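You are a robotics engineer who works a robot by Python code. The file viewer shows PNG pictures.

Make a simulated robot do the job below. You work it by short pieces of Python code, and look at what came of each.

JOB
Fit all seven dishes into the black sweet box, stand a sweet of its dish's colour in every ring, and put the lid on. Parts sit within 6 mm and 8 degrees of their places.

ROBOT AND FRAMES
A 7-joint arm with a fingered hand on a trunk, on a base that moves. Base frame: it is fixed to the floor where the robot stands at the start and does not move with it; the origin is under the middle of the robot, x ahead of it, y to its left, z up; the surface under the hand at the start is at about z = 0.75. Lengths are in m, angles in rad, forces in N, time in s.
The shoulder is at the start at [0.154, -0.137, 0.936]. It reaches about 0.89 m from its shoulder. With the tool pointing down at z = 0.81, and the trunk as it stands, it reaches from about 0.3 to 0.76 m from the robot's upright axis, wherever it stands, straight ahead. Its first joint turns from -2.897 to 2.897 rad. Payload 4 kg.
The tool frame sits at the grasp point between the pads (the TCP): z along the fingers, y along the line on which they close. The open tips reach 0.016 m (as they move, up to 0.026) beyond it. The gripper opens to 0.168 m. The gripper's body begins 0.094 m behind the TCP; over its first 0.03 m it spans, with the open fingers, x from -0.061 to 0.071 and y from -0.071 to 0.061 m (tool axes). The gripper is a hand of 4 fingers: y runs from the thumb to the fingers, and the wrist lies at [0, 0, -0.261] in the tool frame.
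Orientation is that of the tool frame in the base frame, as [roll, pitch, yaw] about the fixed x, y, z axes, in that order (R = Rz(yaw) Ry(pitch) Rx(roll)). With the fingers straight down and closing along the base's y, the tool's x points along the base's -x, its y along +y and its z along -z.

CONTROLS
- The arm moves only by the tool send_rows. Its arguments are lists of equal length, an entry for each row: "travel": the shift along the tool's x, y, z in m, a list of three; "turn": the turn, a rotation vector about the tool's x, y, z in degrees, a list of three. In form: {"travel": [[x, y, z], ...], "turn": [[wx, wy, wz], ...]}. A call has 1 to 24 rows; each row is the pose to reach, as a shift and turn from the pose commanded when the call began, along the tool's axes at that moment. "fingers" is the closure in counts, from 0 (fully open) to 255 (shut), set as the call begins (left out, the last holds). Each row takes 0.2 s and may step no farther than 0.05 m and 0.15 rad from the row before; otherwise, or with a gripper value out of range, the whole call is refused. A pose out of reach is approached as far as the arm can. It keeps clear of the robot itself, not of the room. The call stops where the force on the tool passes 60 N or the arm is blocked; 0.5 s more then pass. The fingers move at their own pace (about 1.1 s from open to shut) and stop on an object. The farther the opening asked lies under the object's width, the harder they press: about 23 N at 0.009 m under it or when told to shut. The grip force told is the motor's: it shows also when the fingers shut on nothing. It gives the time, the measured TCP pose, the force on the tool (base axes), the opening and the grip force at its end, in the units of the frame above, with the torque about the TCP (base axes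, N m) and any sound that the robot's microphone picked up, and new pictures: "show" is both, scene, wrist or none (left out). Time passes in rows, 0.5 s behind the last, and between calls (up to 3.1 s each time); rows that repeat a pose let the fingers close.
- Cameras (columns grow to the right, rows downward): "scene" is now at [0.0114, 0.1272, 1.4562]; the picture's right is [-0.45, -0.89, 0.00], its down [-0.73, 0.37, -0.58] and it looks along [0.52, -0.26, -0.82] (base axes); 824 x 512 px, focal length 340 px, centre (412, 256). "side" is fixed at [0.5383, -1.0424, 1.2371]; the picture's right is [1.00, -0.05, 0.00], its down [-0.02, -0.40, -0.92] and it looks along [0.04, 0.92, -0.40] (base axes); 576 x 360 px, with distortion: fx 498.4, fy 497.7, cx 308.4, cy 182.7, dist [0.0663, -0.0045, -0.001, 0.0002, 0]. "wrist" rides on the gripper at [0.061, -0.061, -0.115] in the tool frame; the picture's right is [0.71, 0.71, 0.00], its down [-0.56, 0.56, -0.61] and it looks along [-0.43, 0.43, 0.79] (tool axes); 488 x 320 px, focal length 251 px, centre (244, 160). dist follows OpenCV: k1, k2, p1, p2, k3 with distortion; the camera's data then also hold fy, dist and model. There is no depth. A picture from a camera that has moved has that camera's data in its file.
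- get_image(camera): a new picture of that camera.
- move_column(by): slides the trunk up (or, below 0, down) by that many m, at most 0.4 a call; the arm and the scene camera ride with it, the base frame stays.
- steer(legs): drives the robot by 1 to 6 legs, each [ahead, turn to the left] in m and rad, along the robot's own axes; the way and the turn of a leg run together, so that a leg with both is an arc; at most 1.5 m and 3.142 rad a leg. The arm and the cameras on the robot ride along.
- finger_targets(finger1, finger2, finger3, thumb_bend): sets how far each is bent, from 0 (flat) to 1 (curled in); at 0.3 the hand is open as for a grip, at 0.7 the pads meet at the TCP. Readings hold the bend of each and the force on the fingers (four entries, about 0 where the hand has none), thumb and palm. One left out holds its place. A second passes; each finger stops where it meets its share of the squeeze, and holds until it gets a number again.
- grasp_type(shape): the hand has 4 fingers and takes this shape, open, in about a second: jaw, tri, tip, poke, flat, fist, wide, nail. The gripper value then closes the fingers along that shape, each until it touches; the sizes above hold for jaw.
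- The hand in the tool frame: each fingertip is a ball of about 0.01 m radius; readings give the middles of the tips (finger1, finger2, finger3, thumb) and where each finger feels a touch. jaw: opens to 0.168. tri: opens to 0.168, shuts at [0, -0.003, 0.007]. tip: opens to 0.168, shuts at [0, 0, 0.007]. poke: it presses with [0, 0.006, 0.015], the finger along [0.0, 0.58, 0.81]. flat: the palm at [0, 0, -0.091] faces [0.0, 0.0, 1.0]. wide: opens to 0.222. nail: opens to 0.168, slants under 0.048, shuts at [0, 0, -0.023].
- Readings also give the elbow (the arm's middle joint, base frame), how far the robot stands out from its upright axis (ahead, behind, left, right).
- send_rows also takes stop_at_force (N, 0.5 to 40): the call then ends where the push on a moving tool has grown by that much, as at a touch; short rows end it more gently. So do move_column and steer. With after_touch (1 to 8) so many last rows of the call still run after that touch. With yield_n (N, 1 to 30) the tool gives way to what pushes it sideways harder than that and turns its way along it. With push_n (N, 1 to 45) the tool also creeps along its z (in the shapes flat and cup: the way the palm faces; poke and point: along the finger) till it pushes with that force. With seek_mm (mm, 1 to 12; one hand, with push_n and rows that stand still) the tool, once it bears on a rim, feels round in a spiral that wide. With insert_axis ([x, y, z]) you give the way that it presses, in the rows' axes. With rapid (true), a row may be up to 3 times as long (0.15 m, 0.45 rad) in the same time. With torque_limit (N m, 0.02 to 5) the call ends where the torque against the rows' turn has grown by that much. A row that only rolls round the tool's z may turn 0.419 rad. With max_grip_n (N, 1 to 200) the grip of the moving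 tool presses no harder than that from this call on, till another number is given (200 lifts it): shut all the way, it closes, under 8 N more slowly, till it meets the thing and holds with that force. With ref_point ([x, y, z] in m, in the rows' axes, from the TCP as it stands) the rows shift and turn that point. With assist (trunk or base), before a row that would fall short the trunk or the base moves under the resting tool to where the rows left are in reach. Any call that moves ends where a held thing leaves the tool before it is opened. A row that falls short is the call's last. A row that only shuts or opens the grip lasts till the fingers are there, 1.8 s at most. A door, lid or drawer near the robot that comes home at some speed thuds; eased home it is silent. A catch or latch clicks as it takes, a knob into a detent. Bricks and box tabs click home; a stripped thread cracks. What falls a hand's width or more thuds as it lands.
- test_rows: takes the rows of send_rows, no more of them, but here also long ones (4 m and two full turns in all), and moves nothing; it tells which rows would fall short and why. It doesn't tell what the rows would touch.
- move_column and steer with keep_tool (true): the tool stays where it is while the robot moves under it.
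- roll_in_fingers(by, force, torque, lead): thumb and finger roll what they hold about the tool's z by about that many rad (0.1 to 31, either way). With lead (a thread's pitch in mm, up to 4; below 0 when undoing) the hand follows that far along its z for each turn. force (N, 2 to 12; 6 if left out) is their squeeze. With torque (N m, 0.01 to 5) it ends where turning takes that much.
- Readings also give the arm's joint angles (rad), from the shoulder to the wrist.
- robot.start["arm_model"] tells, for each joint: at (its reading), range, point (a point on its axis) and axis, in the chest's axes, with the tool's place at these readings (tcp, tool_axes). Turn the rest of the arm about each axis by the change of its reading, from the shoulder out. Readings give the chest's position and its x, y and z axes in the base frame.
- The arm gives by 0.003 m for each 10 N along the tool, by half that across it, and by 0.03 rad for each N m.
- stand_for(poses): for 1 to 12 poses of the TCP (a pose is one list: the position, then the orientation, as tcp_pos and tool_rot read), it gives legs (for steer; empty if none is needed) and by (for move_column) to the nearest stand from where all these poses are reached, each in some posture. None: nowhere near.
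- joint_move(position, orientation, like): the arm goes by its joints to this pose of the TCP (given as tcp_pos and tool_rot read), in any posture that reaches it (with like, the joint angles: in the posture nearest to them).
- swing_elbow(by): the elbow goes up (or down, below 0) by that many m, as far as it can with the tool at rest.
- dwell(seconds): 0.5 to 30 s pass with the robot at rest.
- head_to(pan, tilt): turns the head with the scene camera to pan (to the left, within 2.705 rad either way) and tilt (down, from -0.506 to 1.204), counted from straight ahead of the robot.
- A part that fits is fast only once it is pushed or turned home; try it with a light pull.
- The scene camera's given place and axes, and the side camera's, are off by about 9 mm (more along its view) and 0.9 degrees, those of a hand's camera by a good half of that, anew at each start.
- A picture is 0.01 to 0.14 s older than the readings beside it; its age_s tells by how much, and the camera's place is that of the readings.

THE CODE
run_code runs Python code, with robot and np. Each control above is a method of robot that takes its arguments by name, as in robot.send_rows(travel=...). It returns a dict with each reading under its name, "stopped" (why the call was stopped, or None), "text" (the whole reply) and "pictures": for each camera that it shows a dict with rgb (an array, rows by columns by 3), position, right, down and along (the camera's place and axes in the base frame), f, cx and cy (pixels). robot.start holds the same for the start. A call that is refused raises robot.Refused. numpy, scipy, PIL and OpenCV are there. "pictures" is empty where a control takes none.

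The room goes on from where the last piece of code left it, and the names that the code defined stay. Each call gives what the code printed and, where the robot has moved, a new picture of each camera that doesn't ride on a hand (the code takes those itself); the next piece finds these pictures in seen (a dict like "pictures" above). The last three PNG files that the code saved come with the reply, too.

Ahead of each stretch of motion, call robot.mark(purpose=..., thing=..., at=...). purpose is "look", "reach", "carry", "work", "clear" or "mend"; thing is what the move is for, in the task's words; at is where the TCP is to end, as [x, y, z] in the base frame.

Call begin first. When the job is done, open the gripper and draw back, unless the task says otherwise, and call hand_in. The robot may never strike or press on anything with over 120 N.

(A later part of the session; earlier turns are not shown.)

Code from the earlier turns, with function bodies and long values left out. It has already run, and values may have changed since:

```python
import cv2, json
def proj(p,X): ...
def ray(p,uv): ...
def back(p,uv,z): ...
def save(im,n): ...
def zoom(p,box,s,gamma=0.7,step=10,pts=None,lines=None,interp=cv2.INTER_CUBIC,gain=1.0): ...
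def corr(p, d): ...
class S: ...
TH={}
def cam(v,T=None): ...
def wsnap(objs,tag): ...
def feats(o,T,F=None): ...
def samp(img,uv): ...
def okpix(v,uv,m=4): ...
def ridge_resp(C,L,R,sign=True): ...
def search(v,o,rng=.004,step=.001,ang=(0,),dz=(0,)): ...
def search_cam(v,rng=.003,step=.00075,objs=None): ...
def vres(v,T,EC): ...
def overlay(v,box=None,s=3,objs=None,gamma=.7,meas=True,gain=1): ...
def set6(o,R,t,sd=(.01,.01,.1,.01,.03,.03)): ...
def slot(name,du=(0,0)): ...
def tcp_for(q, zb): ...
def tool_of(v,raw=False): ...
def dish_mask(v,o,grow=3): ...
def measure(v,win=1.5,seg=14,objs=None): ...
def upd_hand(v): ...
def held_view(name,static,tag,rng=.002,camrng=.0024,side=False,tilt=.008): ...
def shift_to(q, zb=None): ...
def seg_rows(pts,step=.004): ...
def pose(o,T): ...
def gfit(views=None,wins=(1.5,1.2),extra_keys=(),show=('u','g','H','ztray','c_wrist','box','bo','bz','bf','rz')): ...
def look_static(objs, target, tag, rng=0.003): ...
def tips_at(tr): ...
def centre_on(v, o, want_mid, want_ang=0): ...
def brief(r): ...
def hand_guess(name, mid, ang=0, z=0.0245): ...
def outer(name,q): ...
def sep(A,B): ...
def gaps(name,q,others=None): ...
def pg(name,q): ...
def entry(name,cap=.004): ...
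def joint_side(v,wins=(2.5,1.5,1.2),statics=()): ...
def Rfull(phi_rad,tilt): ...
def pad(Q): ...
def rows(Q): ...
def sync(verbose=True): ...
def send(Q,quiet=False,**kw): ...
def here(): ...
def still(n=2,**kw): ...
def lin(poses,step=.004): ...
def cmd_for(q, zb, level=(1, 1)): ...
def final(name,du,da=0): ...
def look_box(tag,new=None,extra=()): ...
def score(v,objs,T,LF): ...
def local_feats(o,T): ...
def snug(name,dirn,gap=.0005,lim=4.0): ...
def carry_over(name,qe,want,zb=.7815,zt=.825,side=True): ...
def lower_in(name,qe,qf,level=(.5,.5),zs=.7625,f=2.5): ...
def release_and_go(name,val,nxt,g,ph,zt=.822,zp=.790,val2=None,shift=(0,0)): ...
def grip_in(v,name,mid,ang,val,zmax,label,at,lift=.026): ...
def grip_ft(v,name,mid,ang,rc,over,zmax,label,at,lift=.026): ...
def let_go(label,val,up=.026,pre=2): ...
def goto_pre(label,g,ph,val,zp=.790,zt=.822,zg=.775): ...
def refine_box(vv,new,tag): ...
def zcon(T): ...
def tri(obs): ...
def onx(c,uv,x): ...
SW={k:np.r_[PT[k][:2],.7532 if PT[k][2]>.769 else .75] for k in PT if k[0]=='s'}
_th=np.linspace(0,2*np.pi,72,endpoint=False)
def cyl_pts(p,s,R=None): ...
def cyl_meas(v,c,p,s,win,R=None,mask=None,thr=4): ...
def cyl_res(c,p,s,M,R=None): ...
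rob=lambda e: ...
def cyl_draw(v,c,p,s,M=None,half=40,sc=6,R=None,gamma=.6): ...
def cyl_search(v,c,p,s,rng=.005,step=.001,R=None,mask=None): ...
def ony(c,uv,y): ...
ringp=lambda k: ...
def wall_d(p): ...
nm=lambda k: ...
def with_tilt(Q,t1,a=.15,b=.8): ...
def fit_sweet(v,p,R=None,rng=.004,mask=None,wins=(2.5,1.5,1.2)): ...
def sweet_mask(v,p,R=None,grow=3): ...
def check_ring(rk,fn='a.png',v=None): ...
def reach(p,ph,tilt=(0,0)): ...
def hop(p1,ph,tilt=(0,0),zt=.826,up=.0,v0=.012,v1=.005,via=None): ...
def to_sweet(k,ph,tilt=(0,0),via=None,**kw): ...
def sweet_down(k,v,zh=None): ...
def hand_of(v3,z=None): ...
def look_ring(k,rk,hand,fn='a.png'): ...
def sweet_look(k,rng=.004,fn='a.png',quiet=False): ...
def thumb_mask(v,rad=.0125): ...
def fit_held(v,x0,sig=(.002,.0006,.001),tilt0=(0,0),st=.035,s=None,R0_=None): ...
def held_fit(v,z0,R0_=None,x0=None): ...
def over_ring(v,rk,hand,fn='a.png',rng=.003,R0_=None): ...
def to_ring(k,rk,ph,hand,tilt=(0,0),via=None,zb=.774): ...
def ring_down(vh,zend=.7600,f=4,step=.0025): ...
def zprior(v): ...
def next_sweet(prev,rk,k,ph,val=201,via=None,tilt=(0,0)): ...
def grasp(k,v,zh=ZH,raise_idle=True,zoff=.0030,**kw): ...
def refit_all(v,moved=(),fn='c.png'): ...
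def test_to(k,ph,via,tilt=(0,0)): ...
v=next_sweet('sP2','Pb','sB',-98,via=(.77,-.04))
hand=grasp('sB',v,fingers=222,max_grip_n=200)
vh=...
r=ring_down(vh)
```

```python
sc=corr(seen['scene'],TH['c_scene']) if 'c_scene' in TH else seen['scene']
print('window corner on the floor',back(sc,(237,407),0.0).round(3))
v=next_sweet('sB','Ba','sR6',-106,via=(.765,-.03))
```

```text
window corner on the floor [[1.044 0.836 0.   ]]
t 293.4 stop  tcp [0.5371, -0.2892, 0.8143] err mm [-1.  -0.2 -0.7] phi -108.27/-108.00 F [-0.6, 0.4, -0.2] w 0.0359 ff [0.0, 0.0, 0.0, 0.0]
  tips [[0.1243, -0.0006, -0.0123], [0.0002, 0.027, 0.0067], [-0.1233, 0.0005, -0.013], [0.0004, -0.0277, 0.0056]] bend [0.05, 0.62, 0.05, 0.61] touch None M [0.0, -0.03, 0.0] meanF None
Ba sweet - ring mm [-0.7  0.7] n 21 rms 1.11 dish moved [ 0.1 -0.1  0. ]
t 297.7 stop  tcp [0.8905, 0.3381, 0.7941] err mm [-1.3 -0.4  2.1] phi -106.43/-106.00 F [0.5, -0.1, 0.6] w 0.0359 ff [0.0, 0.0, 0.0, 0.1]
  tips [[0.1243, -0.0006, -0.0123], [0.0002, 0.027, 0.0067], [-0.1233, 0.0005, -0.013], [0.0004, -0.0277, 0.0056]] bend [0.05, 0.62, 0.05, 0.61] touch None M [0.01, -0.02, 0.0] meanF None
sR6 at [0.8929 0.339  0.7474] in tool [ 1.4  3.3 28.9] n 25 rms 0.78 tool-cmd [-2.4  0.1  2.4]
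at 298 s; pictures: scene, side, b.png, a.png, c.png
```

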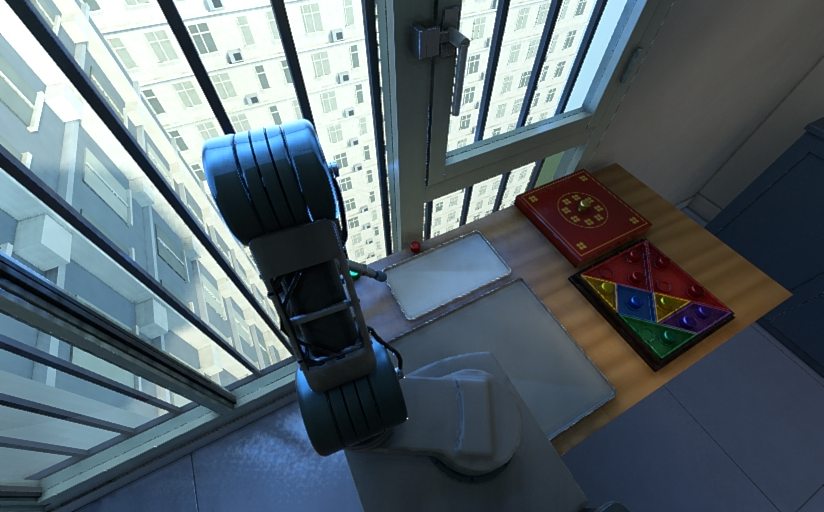

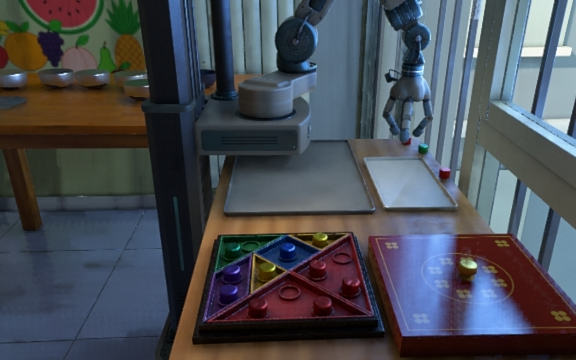

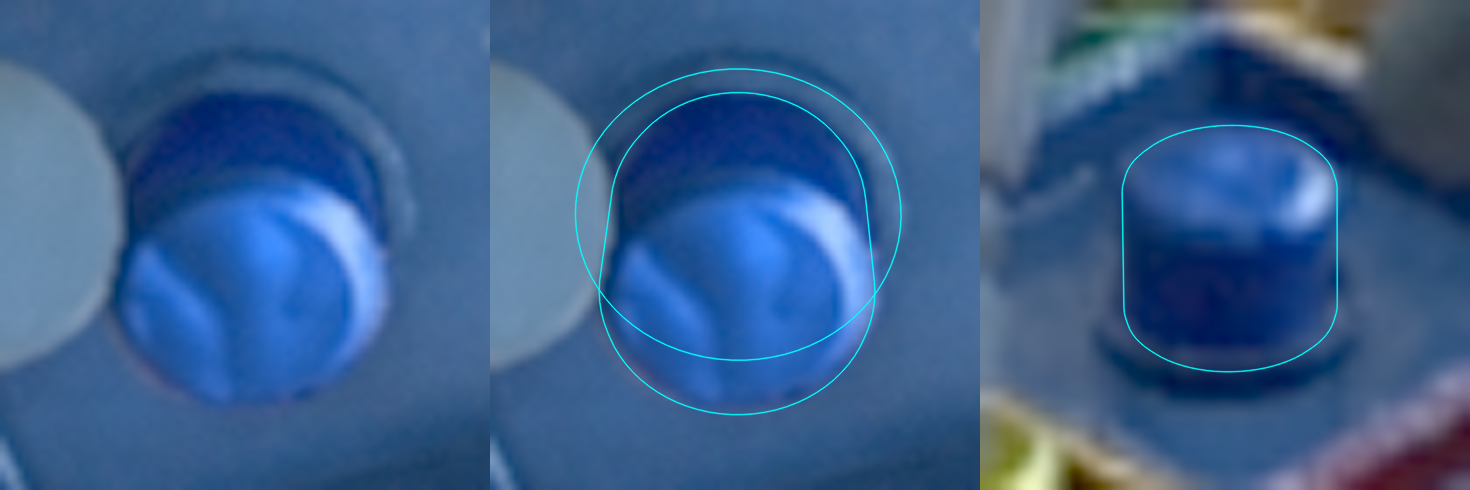

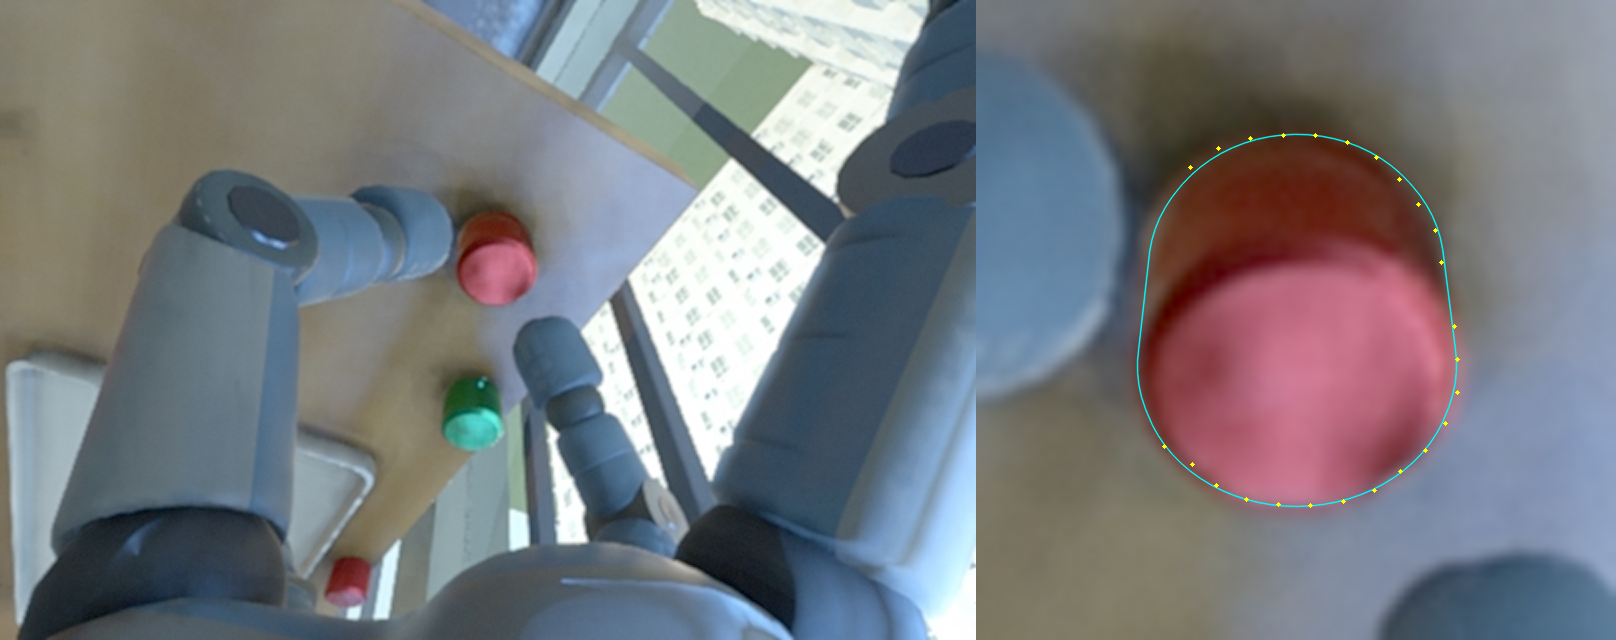

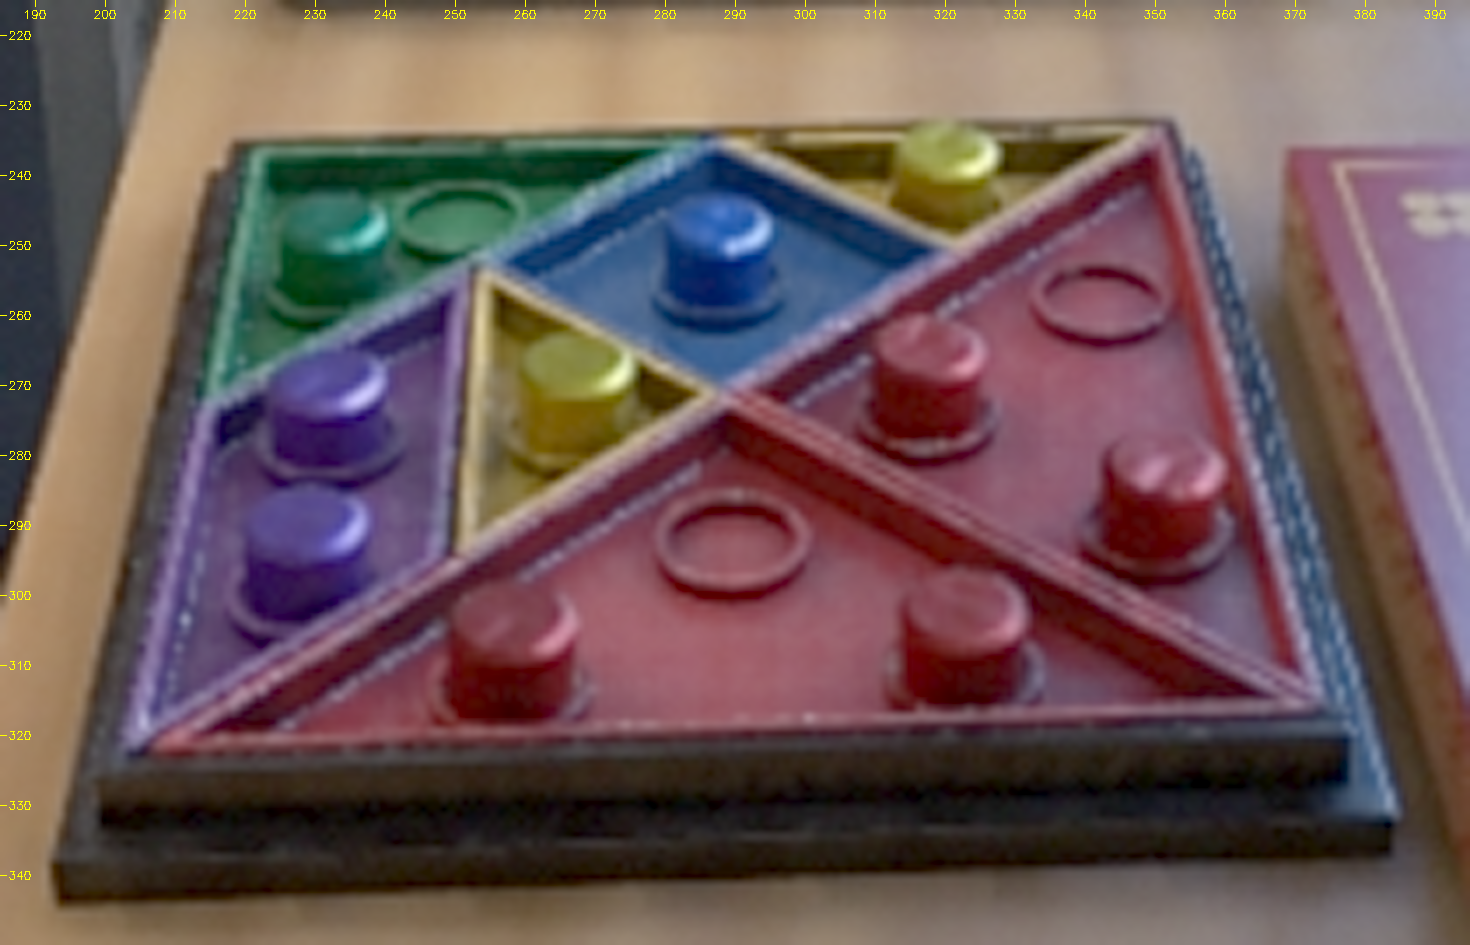

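```python
vR6=v; IDLE=.0
hand=grasp('sR6',v,fingers=222,max_grip_n=200)
vR6b=wsnap([],'sR6 low')
if hand is not None:
    r=to_ring('sR6','R2b',-188,hand,via=(.77,-.02))
    if not r['stopped']: vh=look_ring('sR6','R2b',hand)
```

```text
t 298.8 stop  tcp [0.8935, 0.3394, 0.7708] err mm [-1.3  0.6 -0.2] phi -106.43/-106.00 F [-0.3, -0.8, -0.4] w 0.0359 ff [0.0, 0.1, 0.0, 0.0]
sR6 at [0.8944 0.3385 0.7462] in tool [-0.2  1.   7.4] n 23 rms 0.82 tool-cmd [-1.2  0.1  0.6]
t 300.1 stop  tcp [0.8935, 0.3394, 0.7711] err mm [-1.3  0.6  0.1] phi -106.32/-106.00 F [1.0, -0.2, -0.4] w 0.0246 ff [0.0, 9.0, 0.0, 9.1]
t 301.1 stop  tcp [0.8935, 0.3394, 0.7712] err mm [-1.3  0.6  0.2] phi -106.32/-106.00 F [0.4, 0.3, 0.3] w 0.114 ff [0.0, 7.9, 0.0, 7.8]
  tips [[0.1257, -0.0003, -0.0152], [0.0001, 0.0201, 0.0052], [-0.1255, -0.0001, -0.0156], [0.0004, -0.0204, 0.0059]] bend [0.02, 0.65, 0.0, 0.64] touch [None, [-0.0016, 0.0134, 0.0053], None, [0.0008, -0.0131, 0.0061]] M [0.01, 0.0, 0.0] meanF [-0.01, -0.08, -0.17]
held [-0.2 -0.4 24.4] tilt [ 0.9 -1. ] tips mid -0.0 n 27 rms px 0.39
t 305.4 stop  tcp [0.6316, -0.3004, 0.7971] err mm [-0.2 -0.7 -1.3] phi -188.02/-188.00 F [-0.4, -0.7, -0.5] w 0.114 ff [0.0, 7.5, 0.1, 7.5]
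  tips [[0.1257, -0.0003, -0.0152], [0.0001, 0.0201, 0.0052], [-0.1279, -0.0001, -0.0154], [0.0004, -0.0204, 0.0059]] bend [0.01, 0.65, 0.0, 0.64] touch [None, [-0.0017, 0.0133, 0.0059], None, [0.0007, -0.0132, 0.006]] M [0.0, -0.02, 0.0] meanF None
held [ 0.5 -0.2 24.4] tilt [0.2 0.2] tips mid -0.1 n 26 rms px 0.16
reg 5.13 46 dish moved [ 0.3  0.6 -0. ] tool-cmd [-1.  -1.3  0.6] tool-reading [-0.8 -0.5]
ring-sweet now [1.5 3.1] correct by [1.  2.2] bottom z 0.7746
at 305 s; pictures: scene, side, b.png, a.png
```

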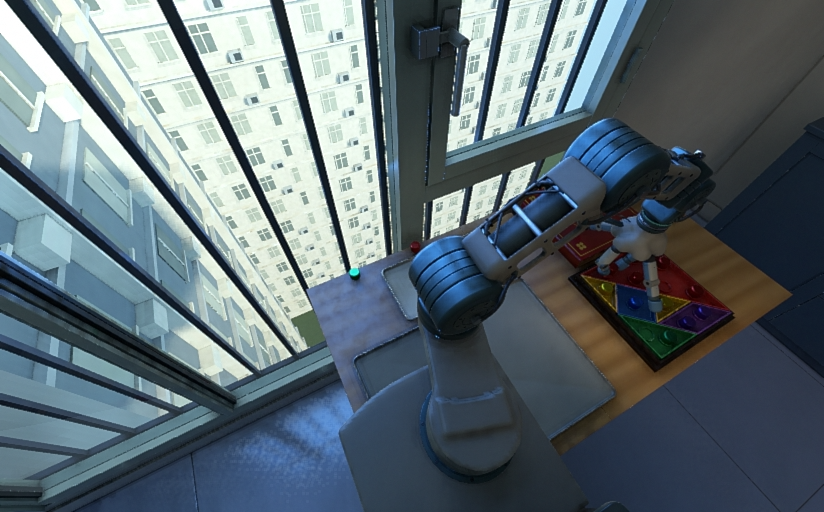

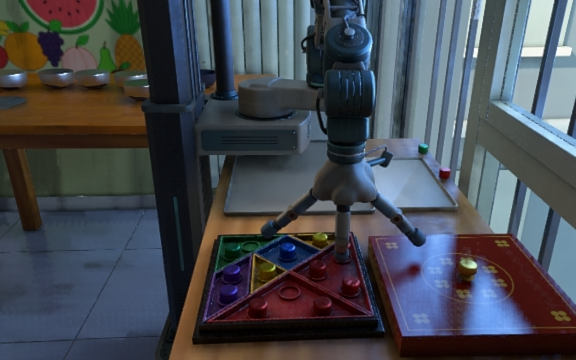

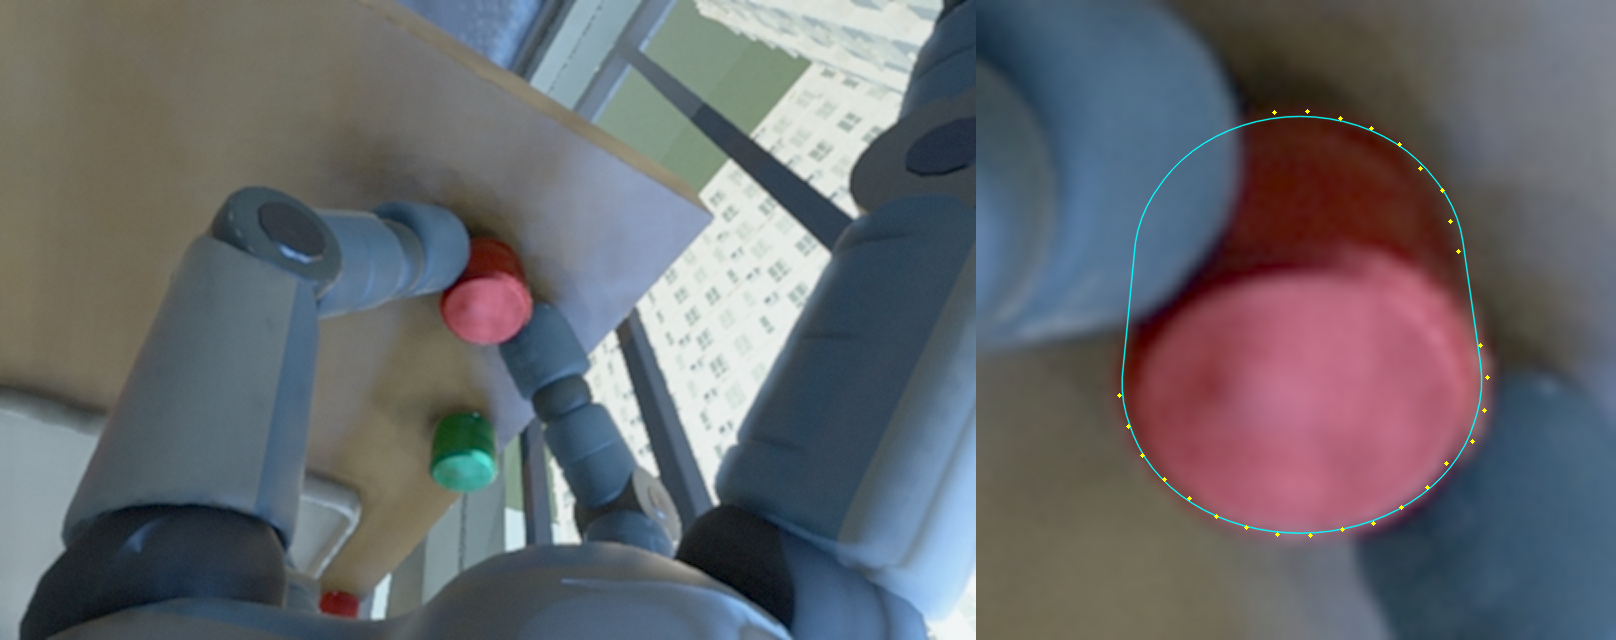

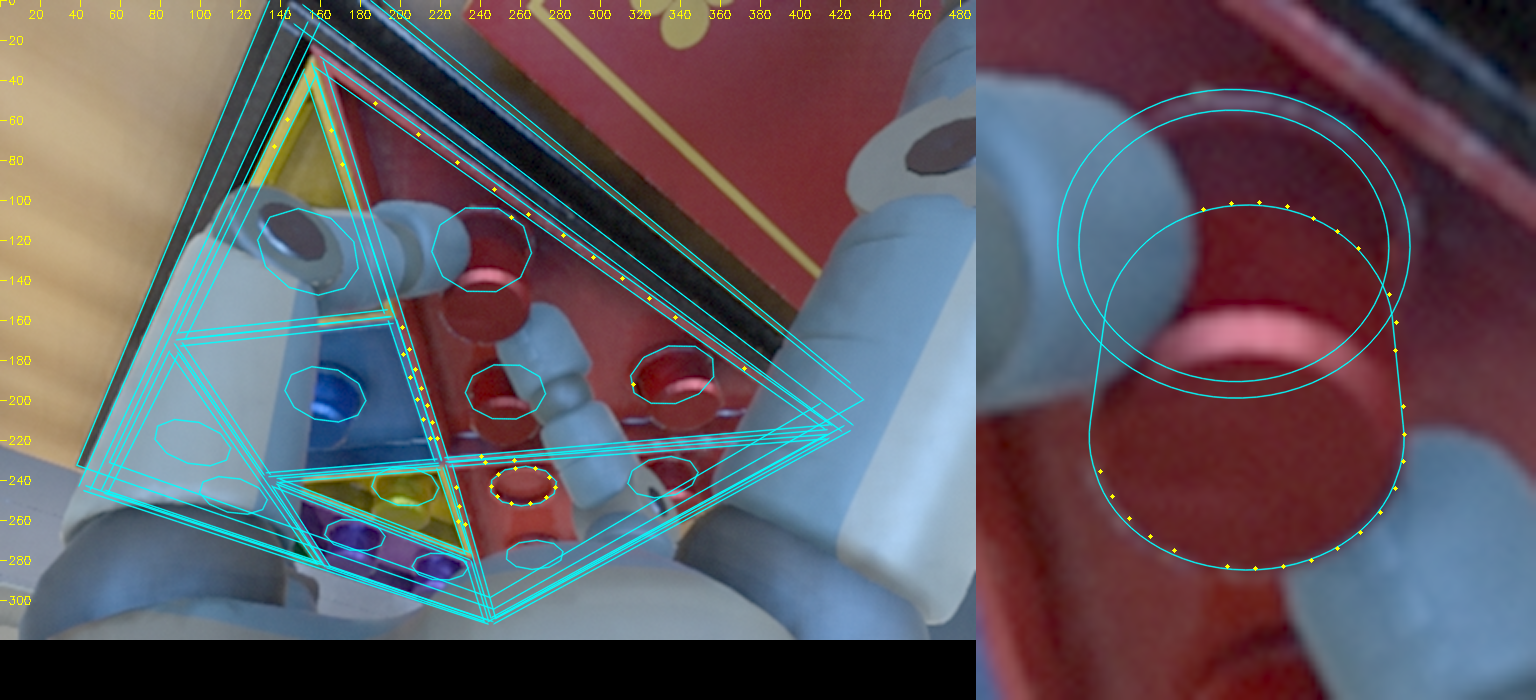

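```python
c=cam(vh); rk='R2b'
def ring_lines(c,p,zs=(.767,),rs=(.0150,.0172)):
    return [proj(c,np.c_[p+rr*np.c_[np.cos(_th),np.sin(_th)],np.full(72,z)])[np.r_[:72,0]] for rr in rs for z in zs]
def enh(c,bx,k=12):
    a=c['rgb'][bx[1]:bx[3],bx[0]:bx[2]].astype(np.float32); g=a.sum(2); g=cv2.resize(g,None,fx=k,fy=k,interpolation=cv2.INTER_CUBIC)
    lo,hi=np.percentile(g,2),np.percentile(g,60); g=np.clip((g-lo)/(hi-lo),0,1); return np.dstack([g*255]*3).astype(np.uint8)
bx=(215,90,280,150); k=12
im=enh(c,bx,k); im2=im.copy()
for L in ring_lines(c,ringp(rk)): cv2.polylines(im2,[np.round(((L-bx[:2])+.5)*k).astype(np.int32)],False,(0,255,255),1,cv2.LINE_AA)
save(np.hstack([im,im2]),'a.png')
```

```text
at 305 s; pictures: a.png
```

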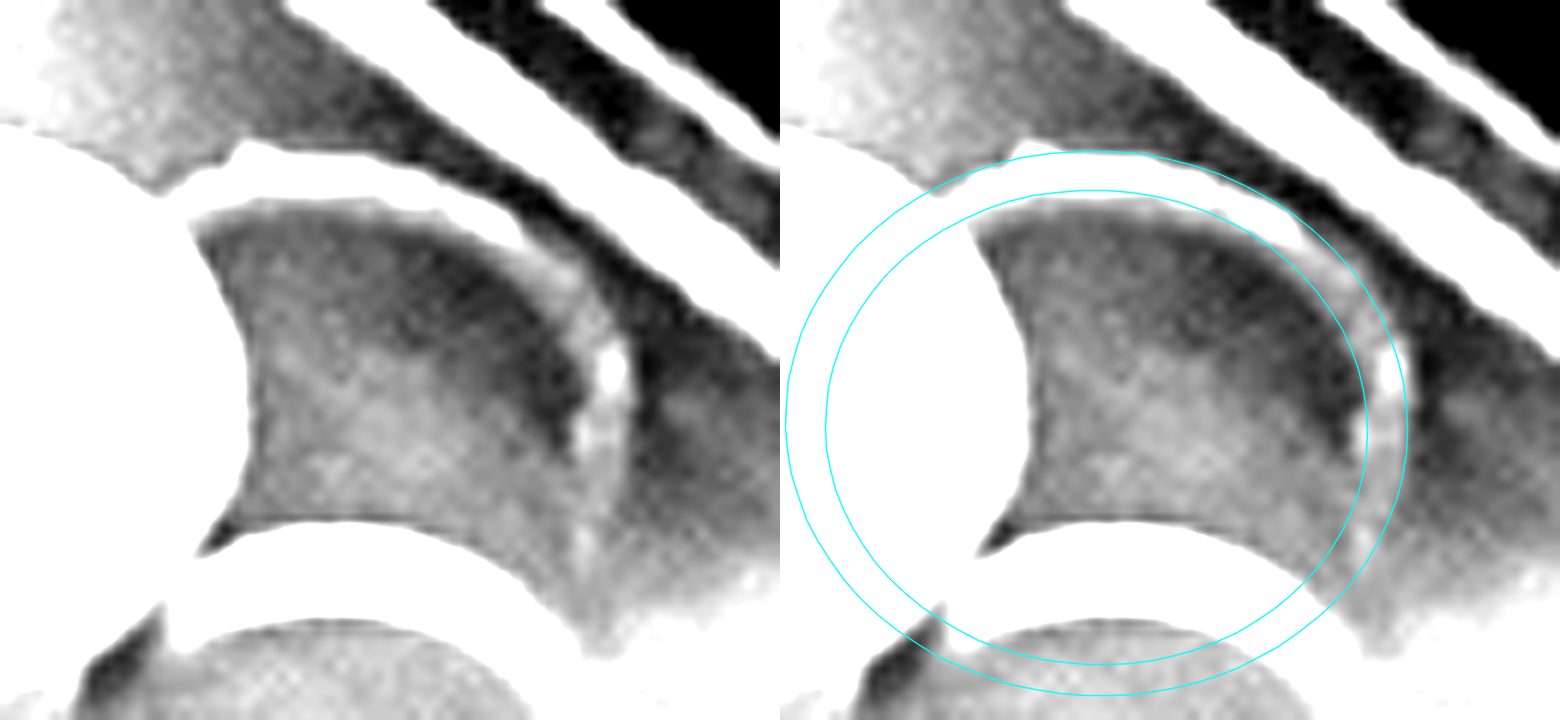

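```python
vh['err']=np.array([.0008,.0019])
r=ring_down(vh)
test_to('sG2',-90,(.77,-.02))
```

```text
t 307.6 stop stopped in row 7: the force on the tool changed by as much a tcp [0.6313, -0.2976, 0.7854] err mm [-0.8  0.4  0.8] phi -188.02/-188.00 F [0.9, 0.0, 1.9] w 0.114 ff [0.0, 8.4, 0.0, 8.2]
  tips [[0.1257, -0.0003, -0.0152], [0.0001, 0.0201, 0.0052], [-0.1279, -0.0001, -0.0154], [0.0004, -0.0204, 0.0059]] bend [0.01, 0.65, 0.0, 0.64] touch [None, [-0.0012, 0.0121, 0.0053], None, [0.0014, -0.0129, 0.0065]] M [0.0, 0.02, 0.0] meanF None
bottom by the reading 0.7620
sG2 -90 18 rows
every row is in reach
fingertips at the last pose, as now bent (base frame): [[0.922, 0.392, 0.786], [0.942, 0.266, 0.765], [0.922, 0.139, 0.786], [0.902, 0.266, 0.765]]
at 308 s; pictures: scene, side
```

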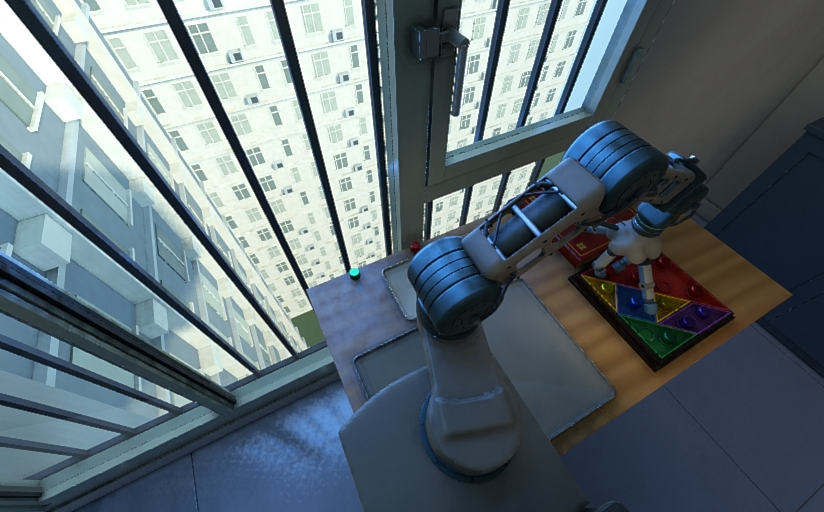

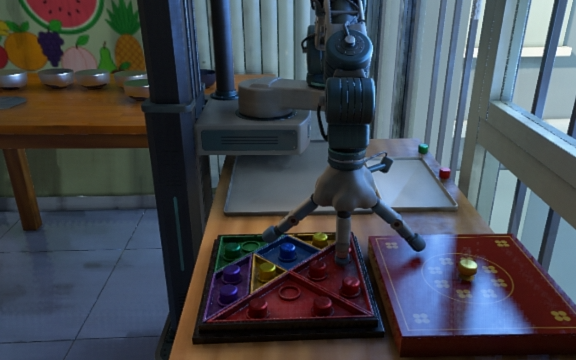

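```python
c1=cam(vR6); c2=cam(vR6b)
sc=corr(seen['scene'],TH['c_scene']); sd=corr(seen['side'],TH['c_side'])
def vl(x,y,z0=.6,z1=1.0): return np.c_[np.full(20,x),np.full(20,y),np.linspace(z0,z1,20)]
Ls=[vl(.981,.11),vl(.981,.04),vl(1.01,.11)]
save(zoom(c1,(150,180,300,320),7,.7,10,lines=[proj(c1,L) for L in Ls]),'a.png')
save(zoom(sc,(370,150,470,270),8,.6,10,lines=[proj(sc,L) for L in Ls]),'b.png')
save(zoom(sd,(420,60,520,230),6,.7,10,lines=[proj(sd,L) for L in Ls]),'c.png')
```

```text
at 308 s; pictures: a.png, b.png, c.png
```

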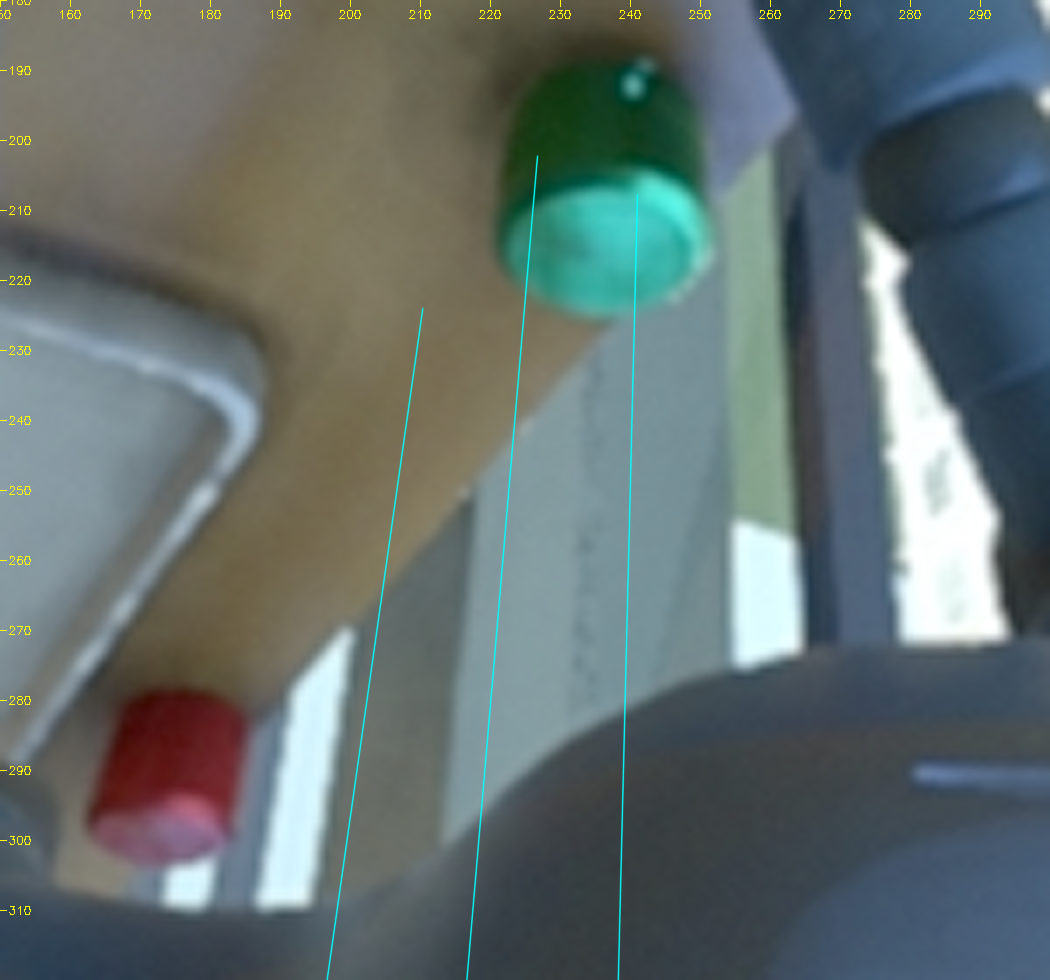

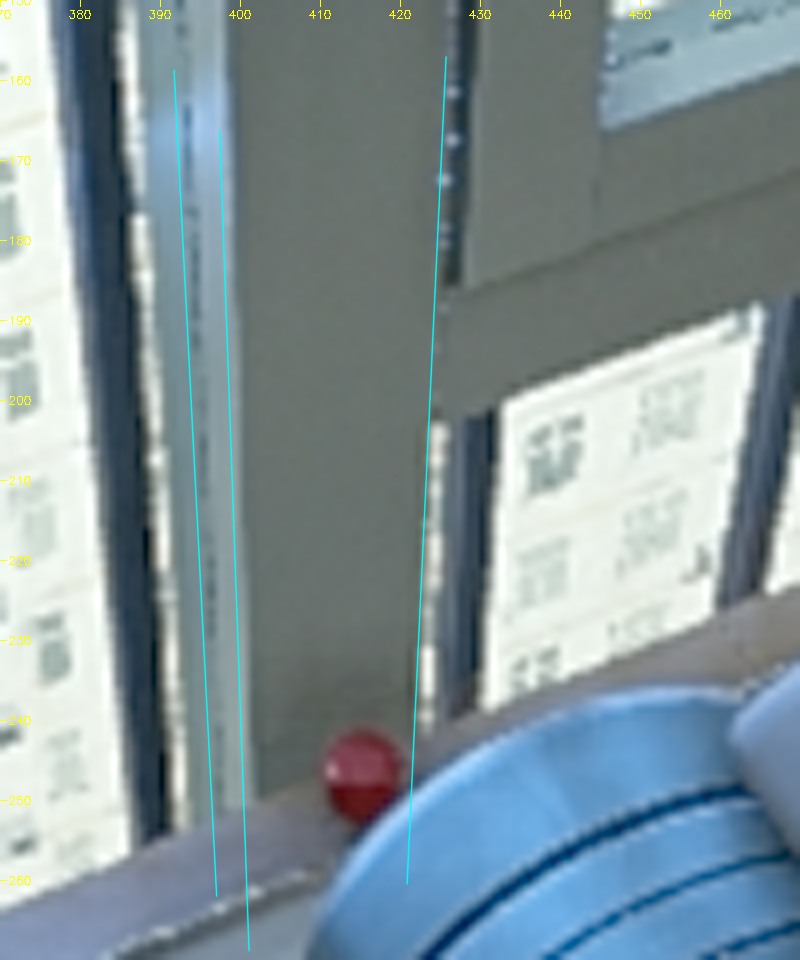

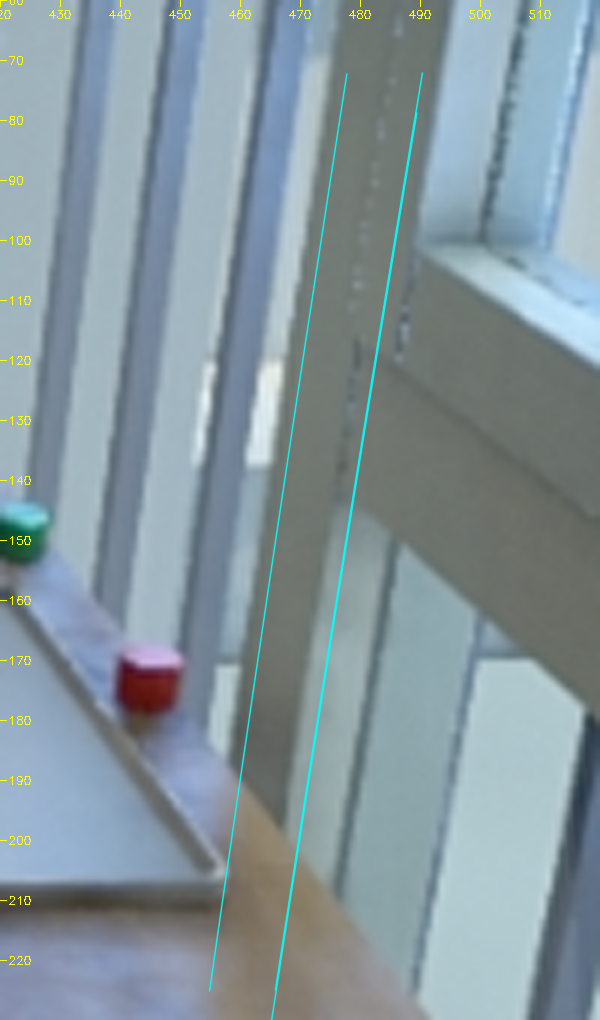

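```python
for vv,k in ((vR6,'sG2'),(vR6b,'sG2')):
    Rt,tt=tool_of(vv)
    p,M,e=fit_sweet(vv,SW[k]+[0.002,0,-.0025],rng=.005); print(k,p.round(4),len(M[0]),round(e,2),'tool',tt.round(4),vv['r']['tcp_pos'], 'in TCP terms',(p-tt+vv['r']['tcp_pos']).round(4))
def vplane(c,uvs):
    d=ray(c,np.array(uvs,float)); a=d[:,:2].mean(0); a/=np.linalg.norm(a); return np.array(c['position'])[:2],a
def inter(P):
    A=[];b=[]
    for o,a in P: n=np.array([-a[1],a[0]]); A.append(n); b.append(n@o)
    x=np.linalg.lstsq(np.array(A),np.array(b),rcond=None)[0]; return x.round(4),((np.array(A)@x-b)*1000).round(1)
print('front-left',inter([vplane(c1,[(217.7,252),(213.3,299)]),vplane(sc,[(399.2,170),(402,248)]),vplane(sd,[(475.5,66),(458.8,185)])]))
print('front-right',inter([vplane(c1,[(200.3,271),(194.5,309)]),vplane(sc,[(424,205),(422.6,238)]),vplane(sd,[(475.5,146),(467.7,196)])]))
print('pane line left',inter([vplane(c1,[(234.3,235),(233.2,280)]),vplane(sc,[(394,180),(396.3,228)])]))
print('back-left',inter([vplane(c1,[(254,225),(255,272)]),vplane(sc,[(389,180),(393,245)])]))
o,a=vplane(sd,[(485.5,155),(476,208)]); print('pane line right, at y=.045:',o+a*(.045-o[1])/a[1])
o,a=vplane(c1,[(234.3,235),(233.2,280)]); print('pane line left, at y=.106:',o+a*(.106-o[1])/a[1])
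```

```text
sG2 [0.9234 0.2647 0.7465] 26 0.91 tool [0.8894 0.3385 0.7944] [0.8905, 0.3381, 0.7941] in TCP terms [0.9246 0.2643 0.7462]
sG2 [0.9242 0.2653 0.7465] 28 0.84 tool [0.8935 0.3389 0.772 ] [0.8935, 0.3394, 0.7712] in TCP terms [0.9242 0.2657 0.7457]
front-left (array([0.9742, 0.1088]), array([-0.,  0., -0.]))
front-right (array([0.9748, 0.0418]), array([ 0.1, -0.1,  0.1]))
pane line left (array([0.9988, 0.112 ]), array([ 0., -0.]))
back-left (array([1.037 , 0.1088]), array([0., 0.]))
pane line right, at y=.045: [1.002 0.045]
pane line left, at y=.106: [1.0017 0.106 ]
at 308 s; pictures: none, as the robot has not moved
```

```python
SW['sG2']=np.array([.9240,.2652,.749])
v=next_sweet('sR6','R2b','sG2',-113,via=(.76,-.01))
```

```text
t 309.8 stop  tcp [0.6315, -0.2995, 0.8149] err mm [-0.6 -1.5  0.3] phi -188.02/-188.00 F [-0.4, 0.2, -0.3] w 0.0364 ff [0.1, 0.0, 0.1, 0.1]
  tips [[0.1244, 0.0006, -0.0131], [-0.0001, 0.0268, 0.0065], [-0.1235, 0.0, -0.0135], [0.0006, -0.0278, 0.0058]] bend [0.05, 0.62, 0.04, 0.61] touch None M [-0.02, -0.02, 0.0] meanF None
R2b sweet - ring mm [ 0.6 -0.1] n 21 rms 0.61 dish moved [ 0.5  0.1 -0.1]
t 313.8 stop  tcp [0.9228, 0.2653, 0.7919] err mm [-1.2  0.1 -0.1] phi -112.91/-113.00 F [0.3, 0.1, -0.3] w 0.036 ff [0.0, 0.1, 0.0, 0.0]
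  tips [[0.1244, 0.0006, -0.0131], [-0.0001, 0.0268, 0.0065], [-0.1235, 0.0, -0.0135], [0.0006, -0.0278, 0.0058]] bend [0.05, 0.62, 0.04, 0.61] touch None M [-0.01, -0.01, -0.03] meanF None
sG2 at [0.9238 0.2662 0.7462] in tool [ 0.2  2.1 28.4] n 22 rms 0.76 tool-cmd [-2.   1.6  0.7]
at 314 s; pictures: scene, side, b.png, a.png, c.png
```

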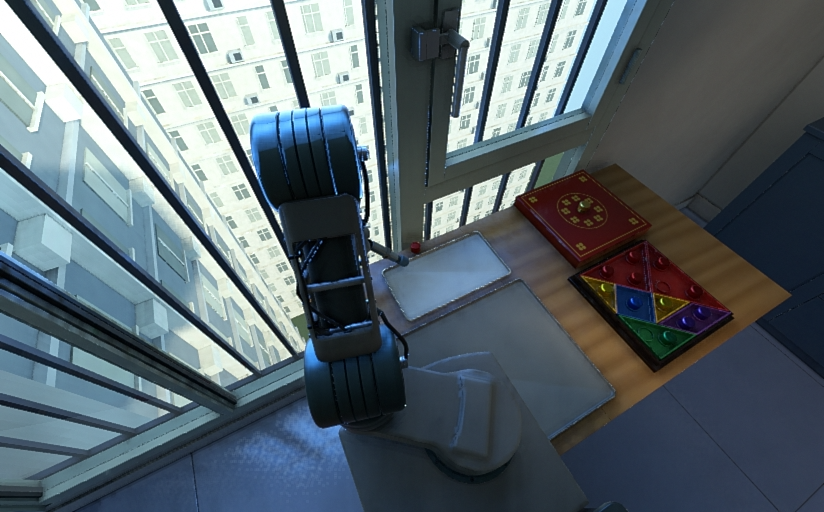

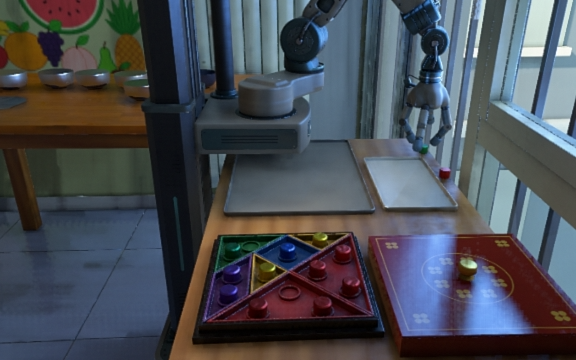

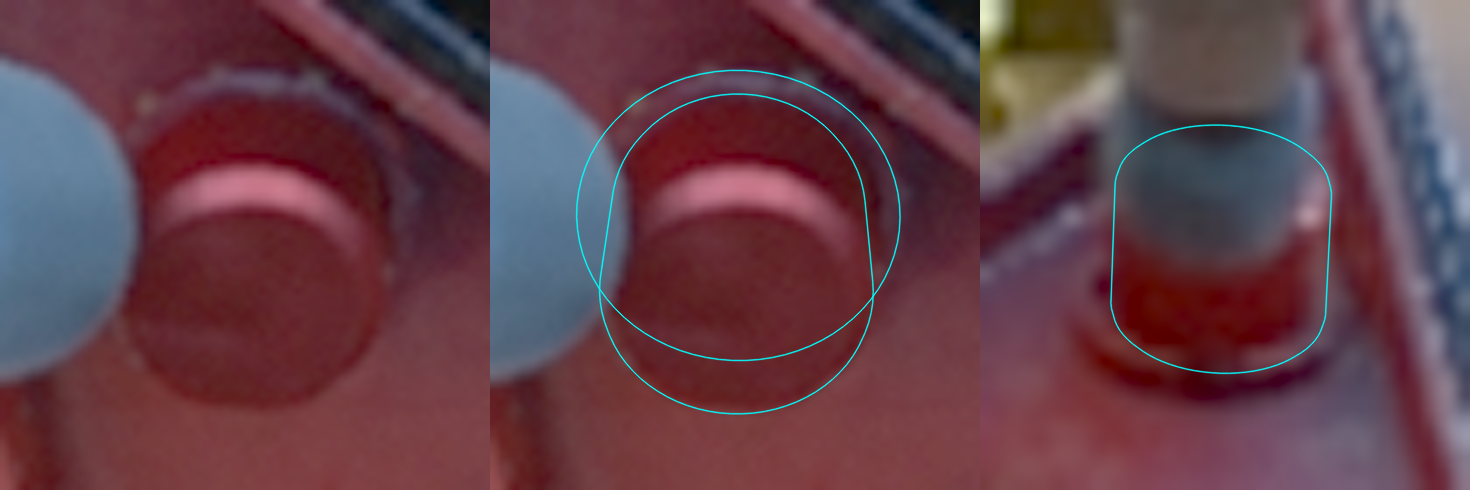

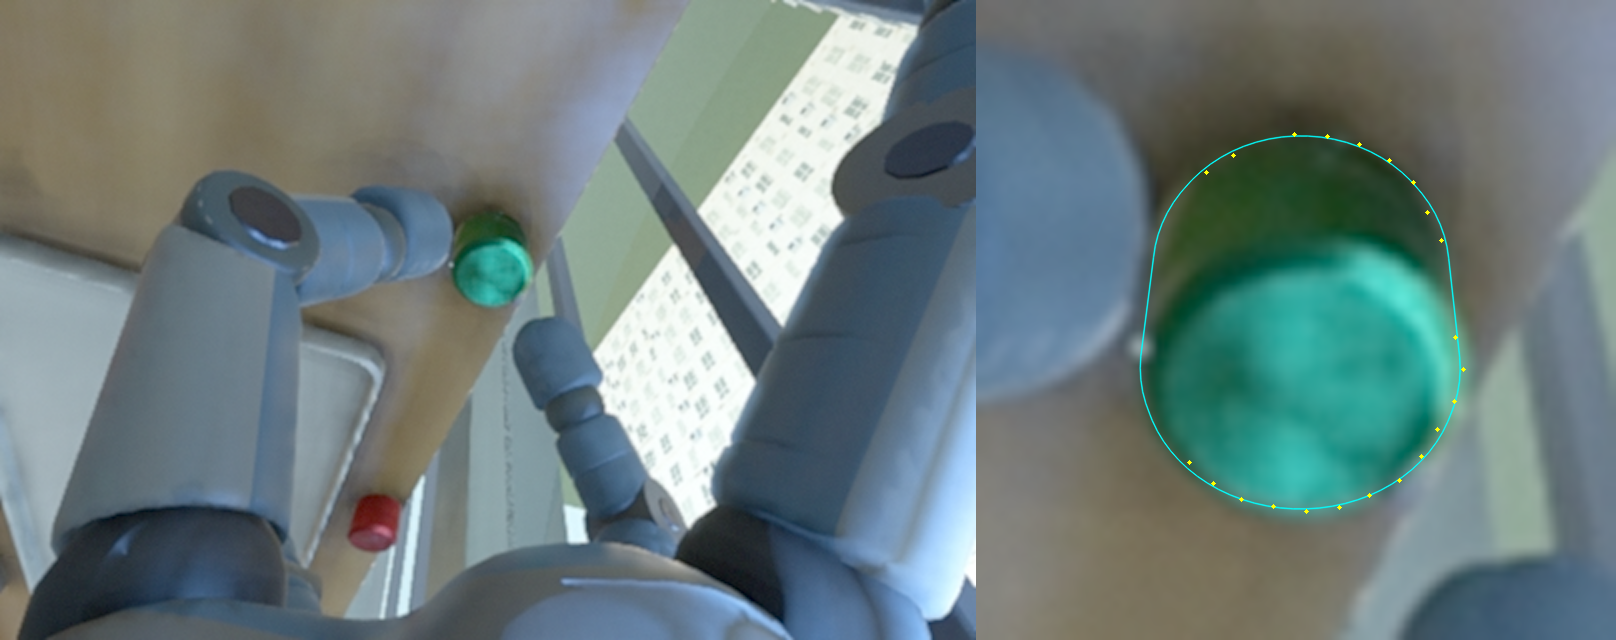

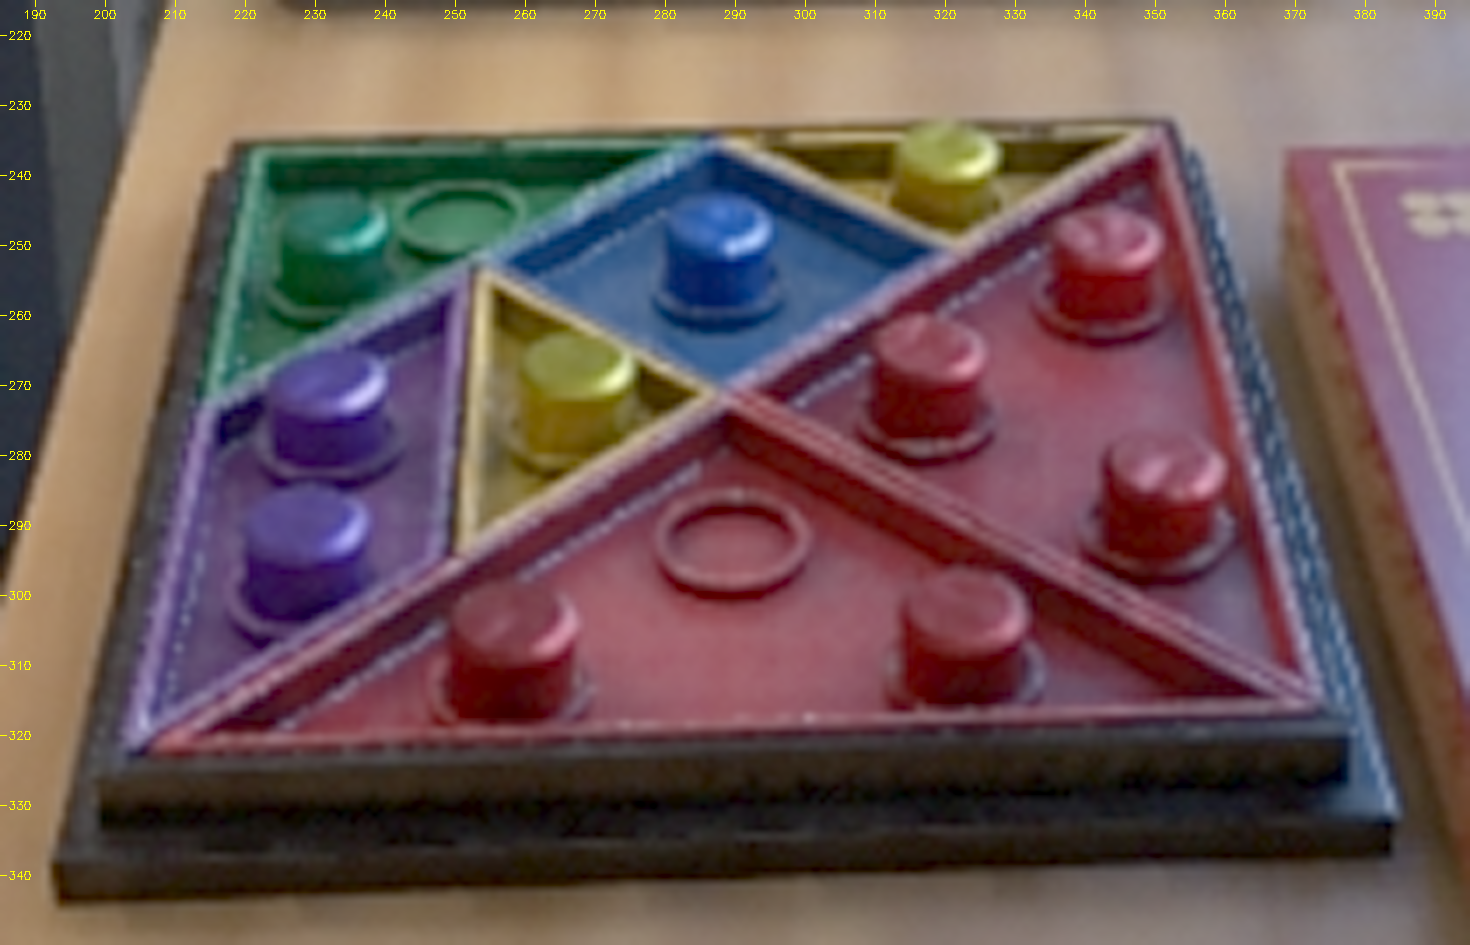

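```python
vG2=v; IDLE=.02
hand=grasp('sG2',v,fingers=222,max_grip_n=200)
vG2b=wsnap([],'sG2 low'); sdG2=robot.get_image(camera='side')['pictures']['side']
if hand is not None:
    r=to_ring('sG2','Gb',-83,hand,via=(.75,-.02))
    if not r['stopped']: vh=look_ring('sG2','Gb',hand)
```

```text
t 315.1 stop  tcp [0.9252, 0.2651, 0.7705] err mm [-0.4  0.4 -0.5] phi -112.91/-113.00 F [1.1, -0.3, 0.0] w 0.036 ff [0.0, 0.0, 0.0, 0.0]
sG2 at [0.9249 0.2658 0.7469] in tool [-0.2 -0.8  7.7] n 19 rms 0.65 tool-cmd [0.1 0.9 1.6]
t 316.6 stop  tcp [0.9254, 0.2649, 0.7706] err mm [-0.2  0.2 -0.4] phi -112.91/-113.00 F [-0.2, -0.4, -0.3] w 0.0251 ff [0.0, 8.9, 0.0, 8.9]
t 317.5 stop  tcp [0.9255, 0.2649, 0.7706] err mm [-0.1  0.2 -0.4] phi -112.91/-113.00 F [0.5, 0.1, -0.2] w 0.1134 ff [0.0, 7.8, 0.0, 7.8]
  tips [[0.1251, 0.0001, -0.0137], [0.0011, 0.02, 0.0059], [-0.1245, -0.0002, -0.0144], [-0.0005, -0.0198, 0.0056]] bend [0.01, 0.65, 0.03, 0.64] touch [None, [0.0007, 0.0133, 0.0061], None, [-0.0005, -0.0128, 0.0063]] M [0.01, 0.02, 0.0] meanF [0.03, -0.1, -0.29]
held [ 0.  -0.4 24.9] tilt [-0.3 -0.7] tips mid 0.2 n 26 rms px 0.30
t 322.0 stop  tcp [0.4721, -0.2546, 0.7991] err mm [0.5 0.2 0.2] phi -83.17/-83.00 F [-1.0, 0.0, -0.1] w 0.1139 ff [0.1, 7.6, 0.0, 7.6]
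  tips [[0.1266, 0.0006, -0.014], [-0.0001, 0.0191, 0.0054], [-0.1263, -0.0002, -0.0143], [-0.0005, -0.0198, 0.0056]] bend [0.0, 0.66, 0.0, 0.64] touch [None, [-0.0001, 0.0126, 0.006], None, [-0.0004, -0.0128, 0.0063]] M [-0.01, 0.01, 0.0] meanF None
held [ 0.1 -0.6 24.8] tilt [-0.7  1. ] tips mid -0.2 n 19 rms px 0.47
reg 7.13 48 dish moved [ 0.  -0.4  0. ] tool-cmd [0.9 1.3 1. ] tool-reading [0.4 1.1]
ring-sweet now [-0.2 -0.7] correct by [ 0.  -0.6] bottom z 0.7750
at 322 s; pictures: scene, side, b.png, a.png
```

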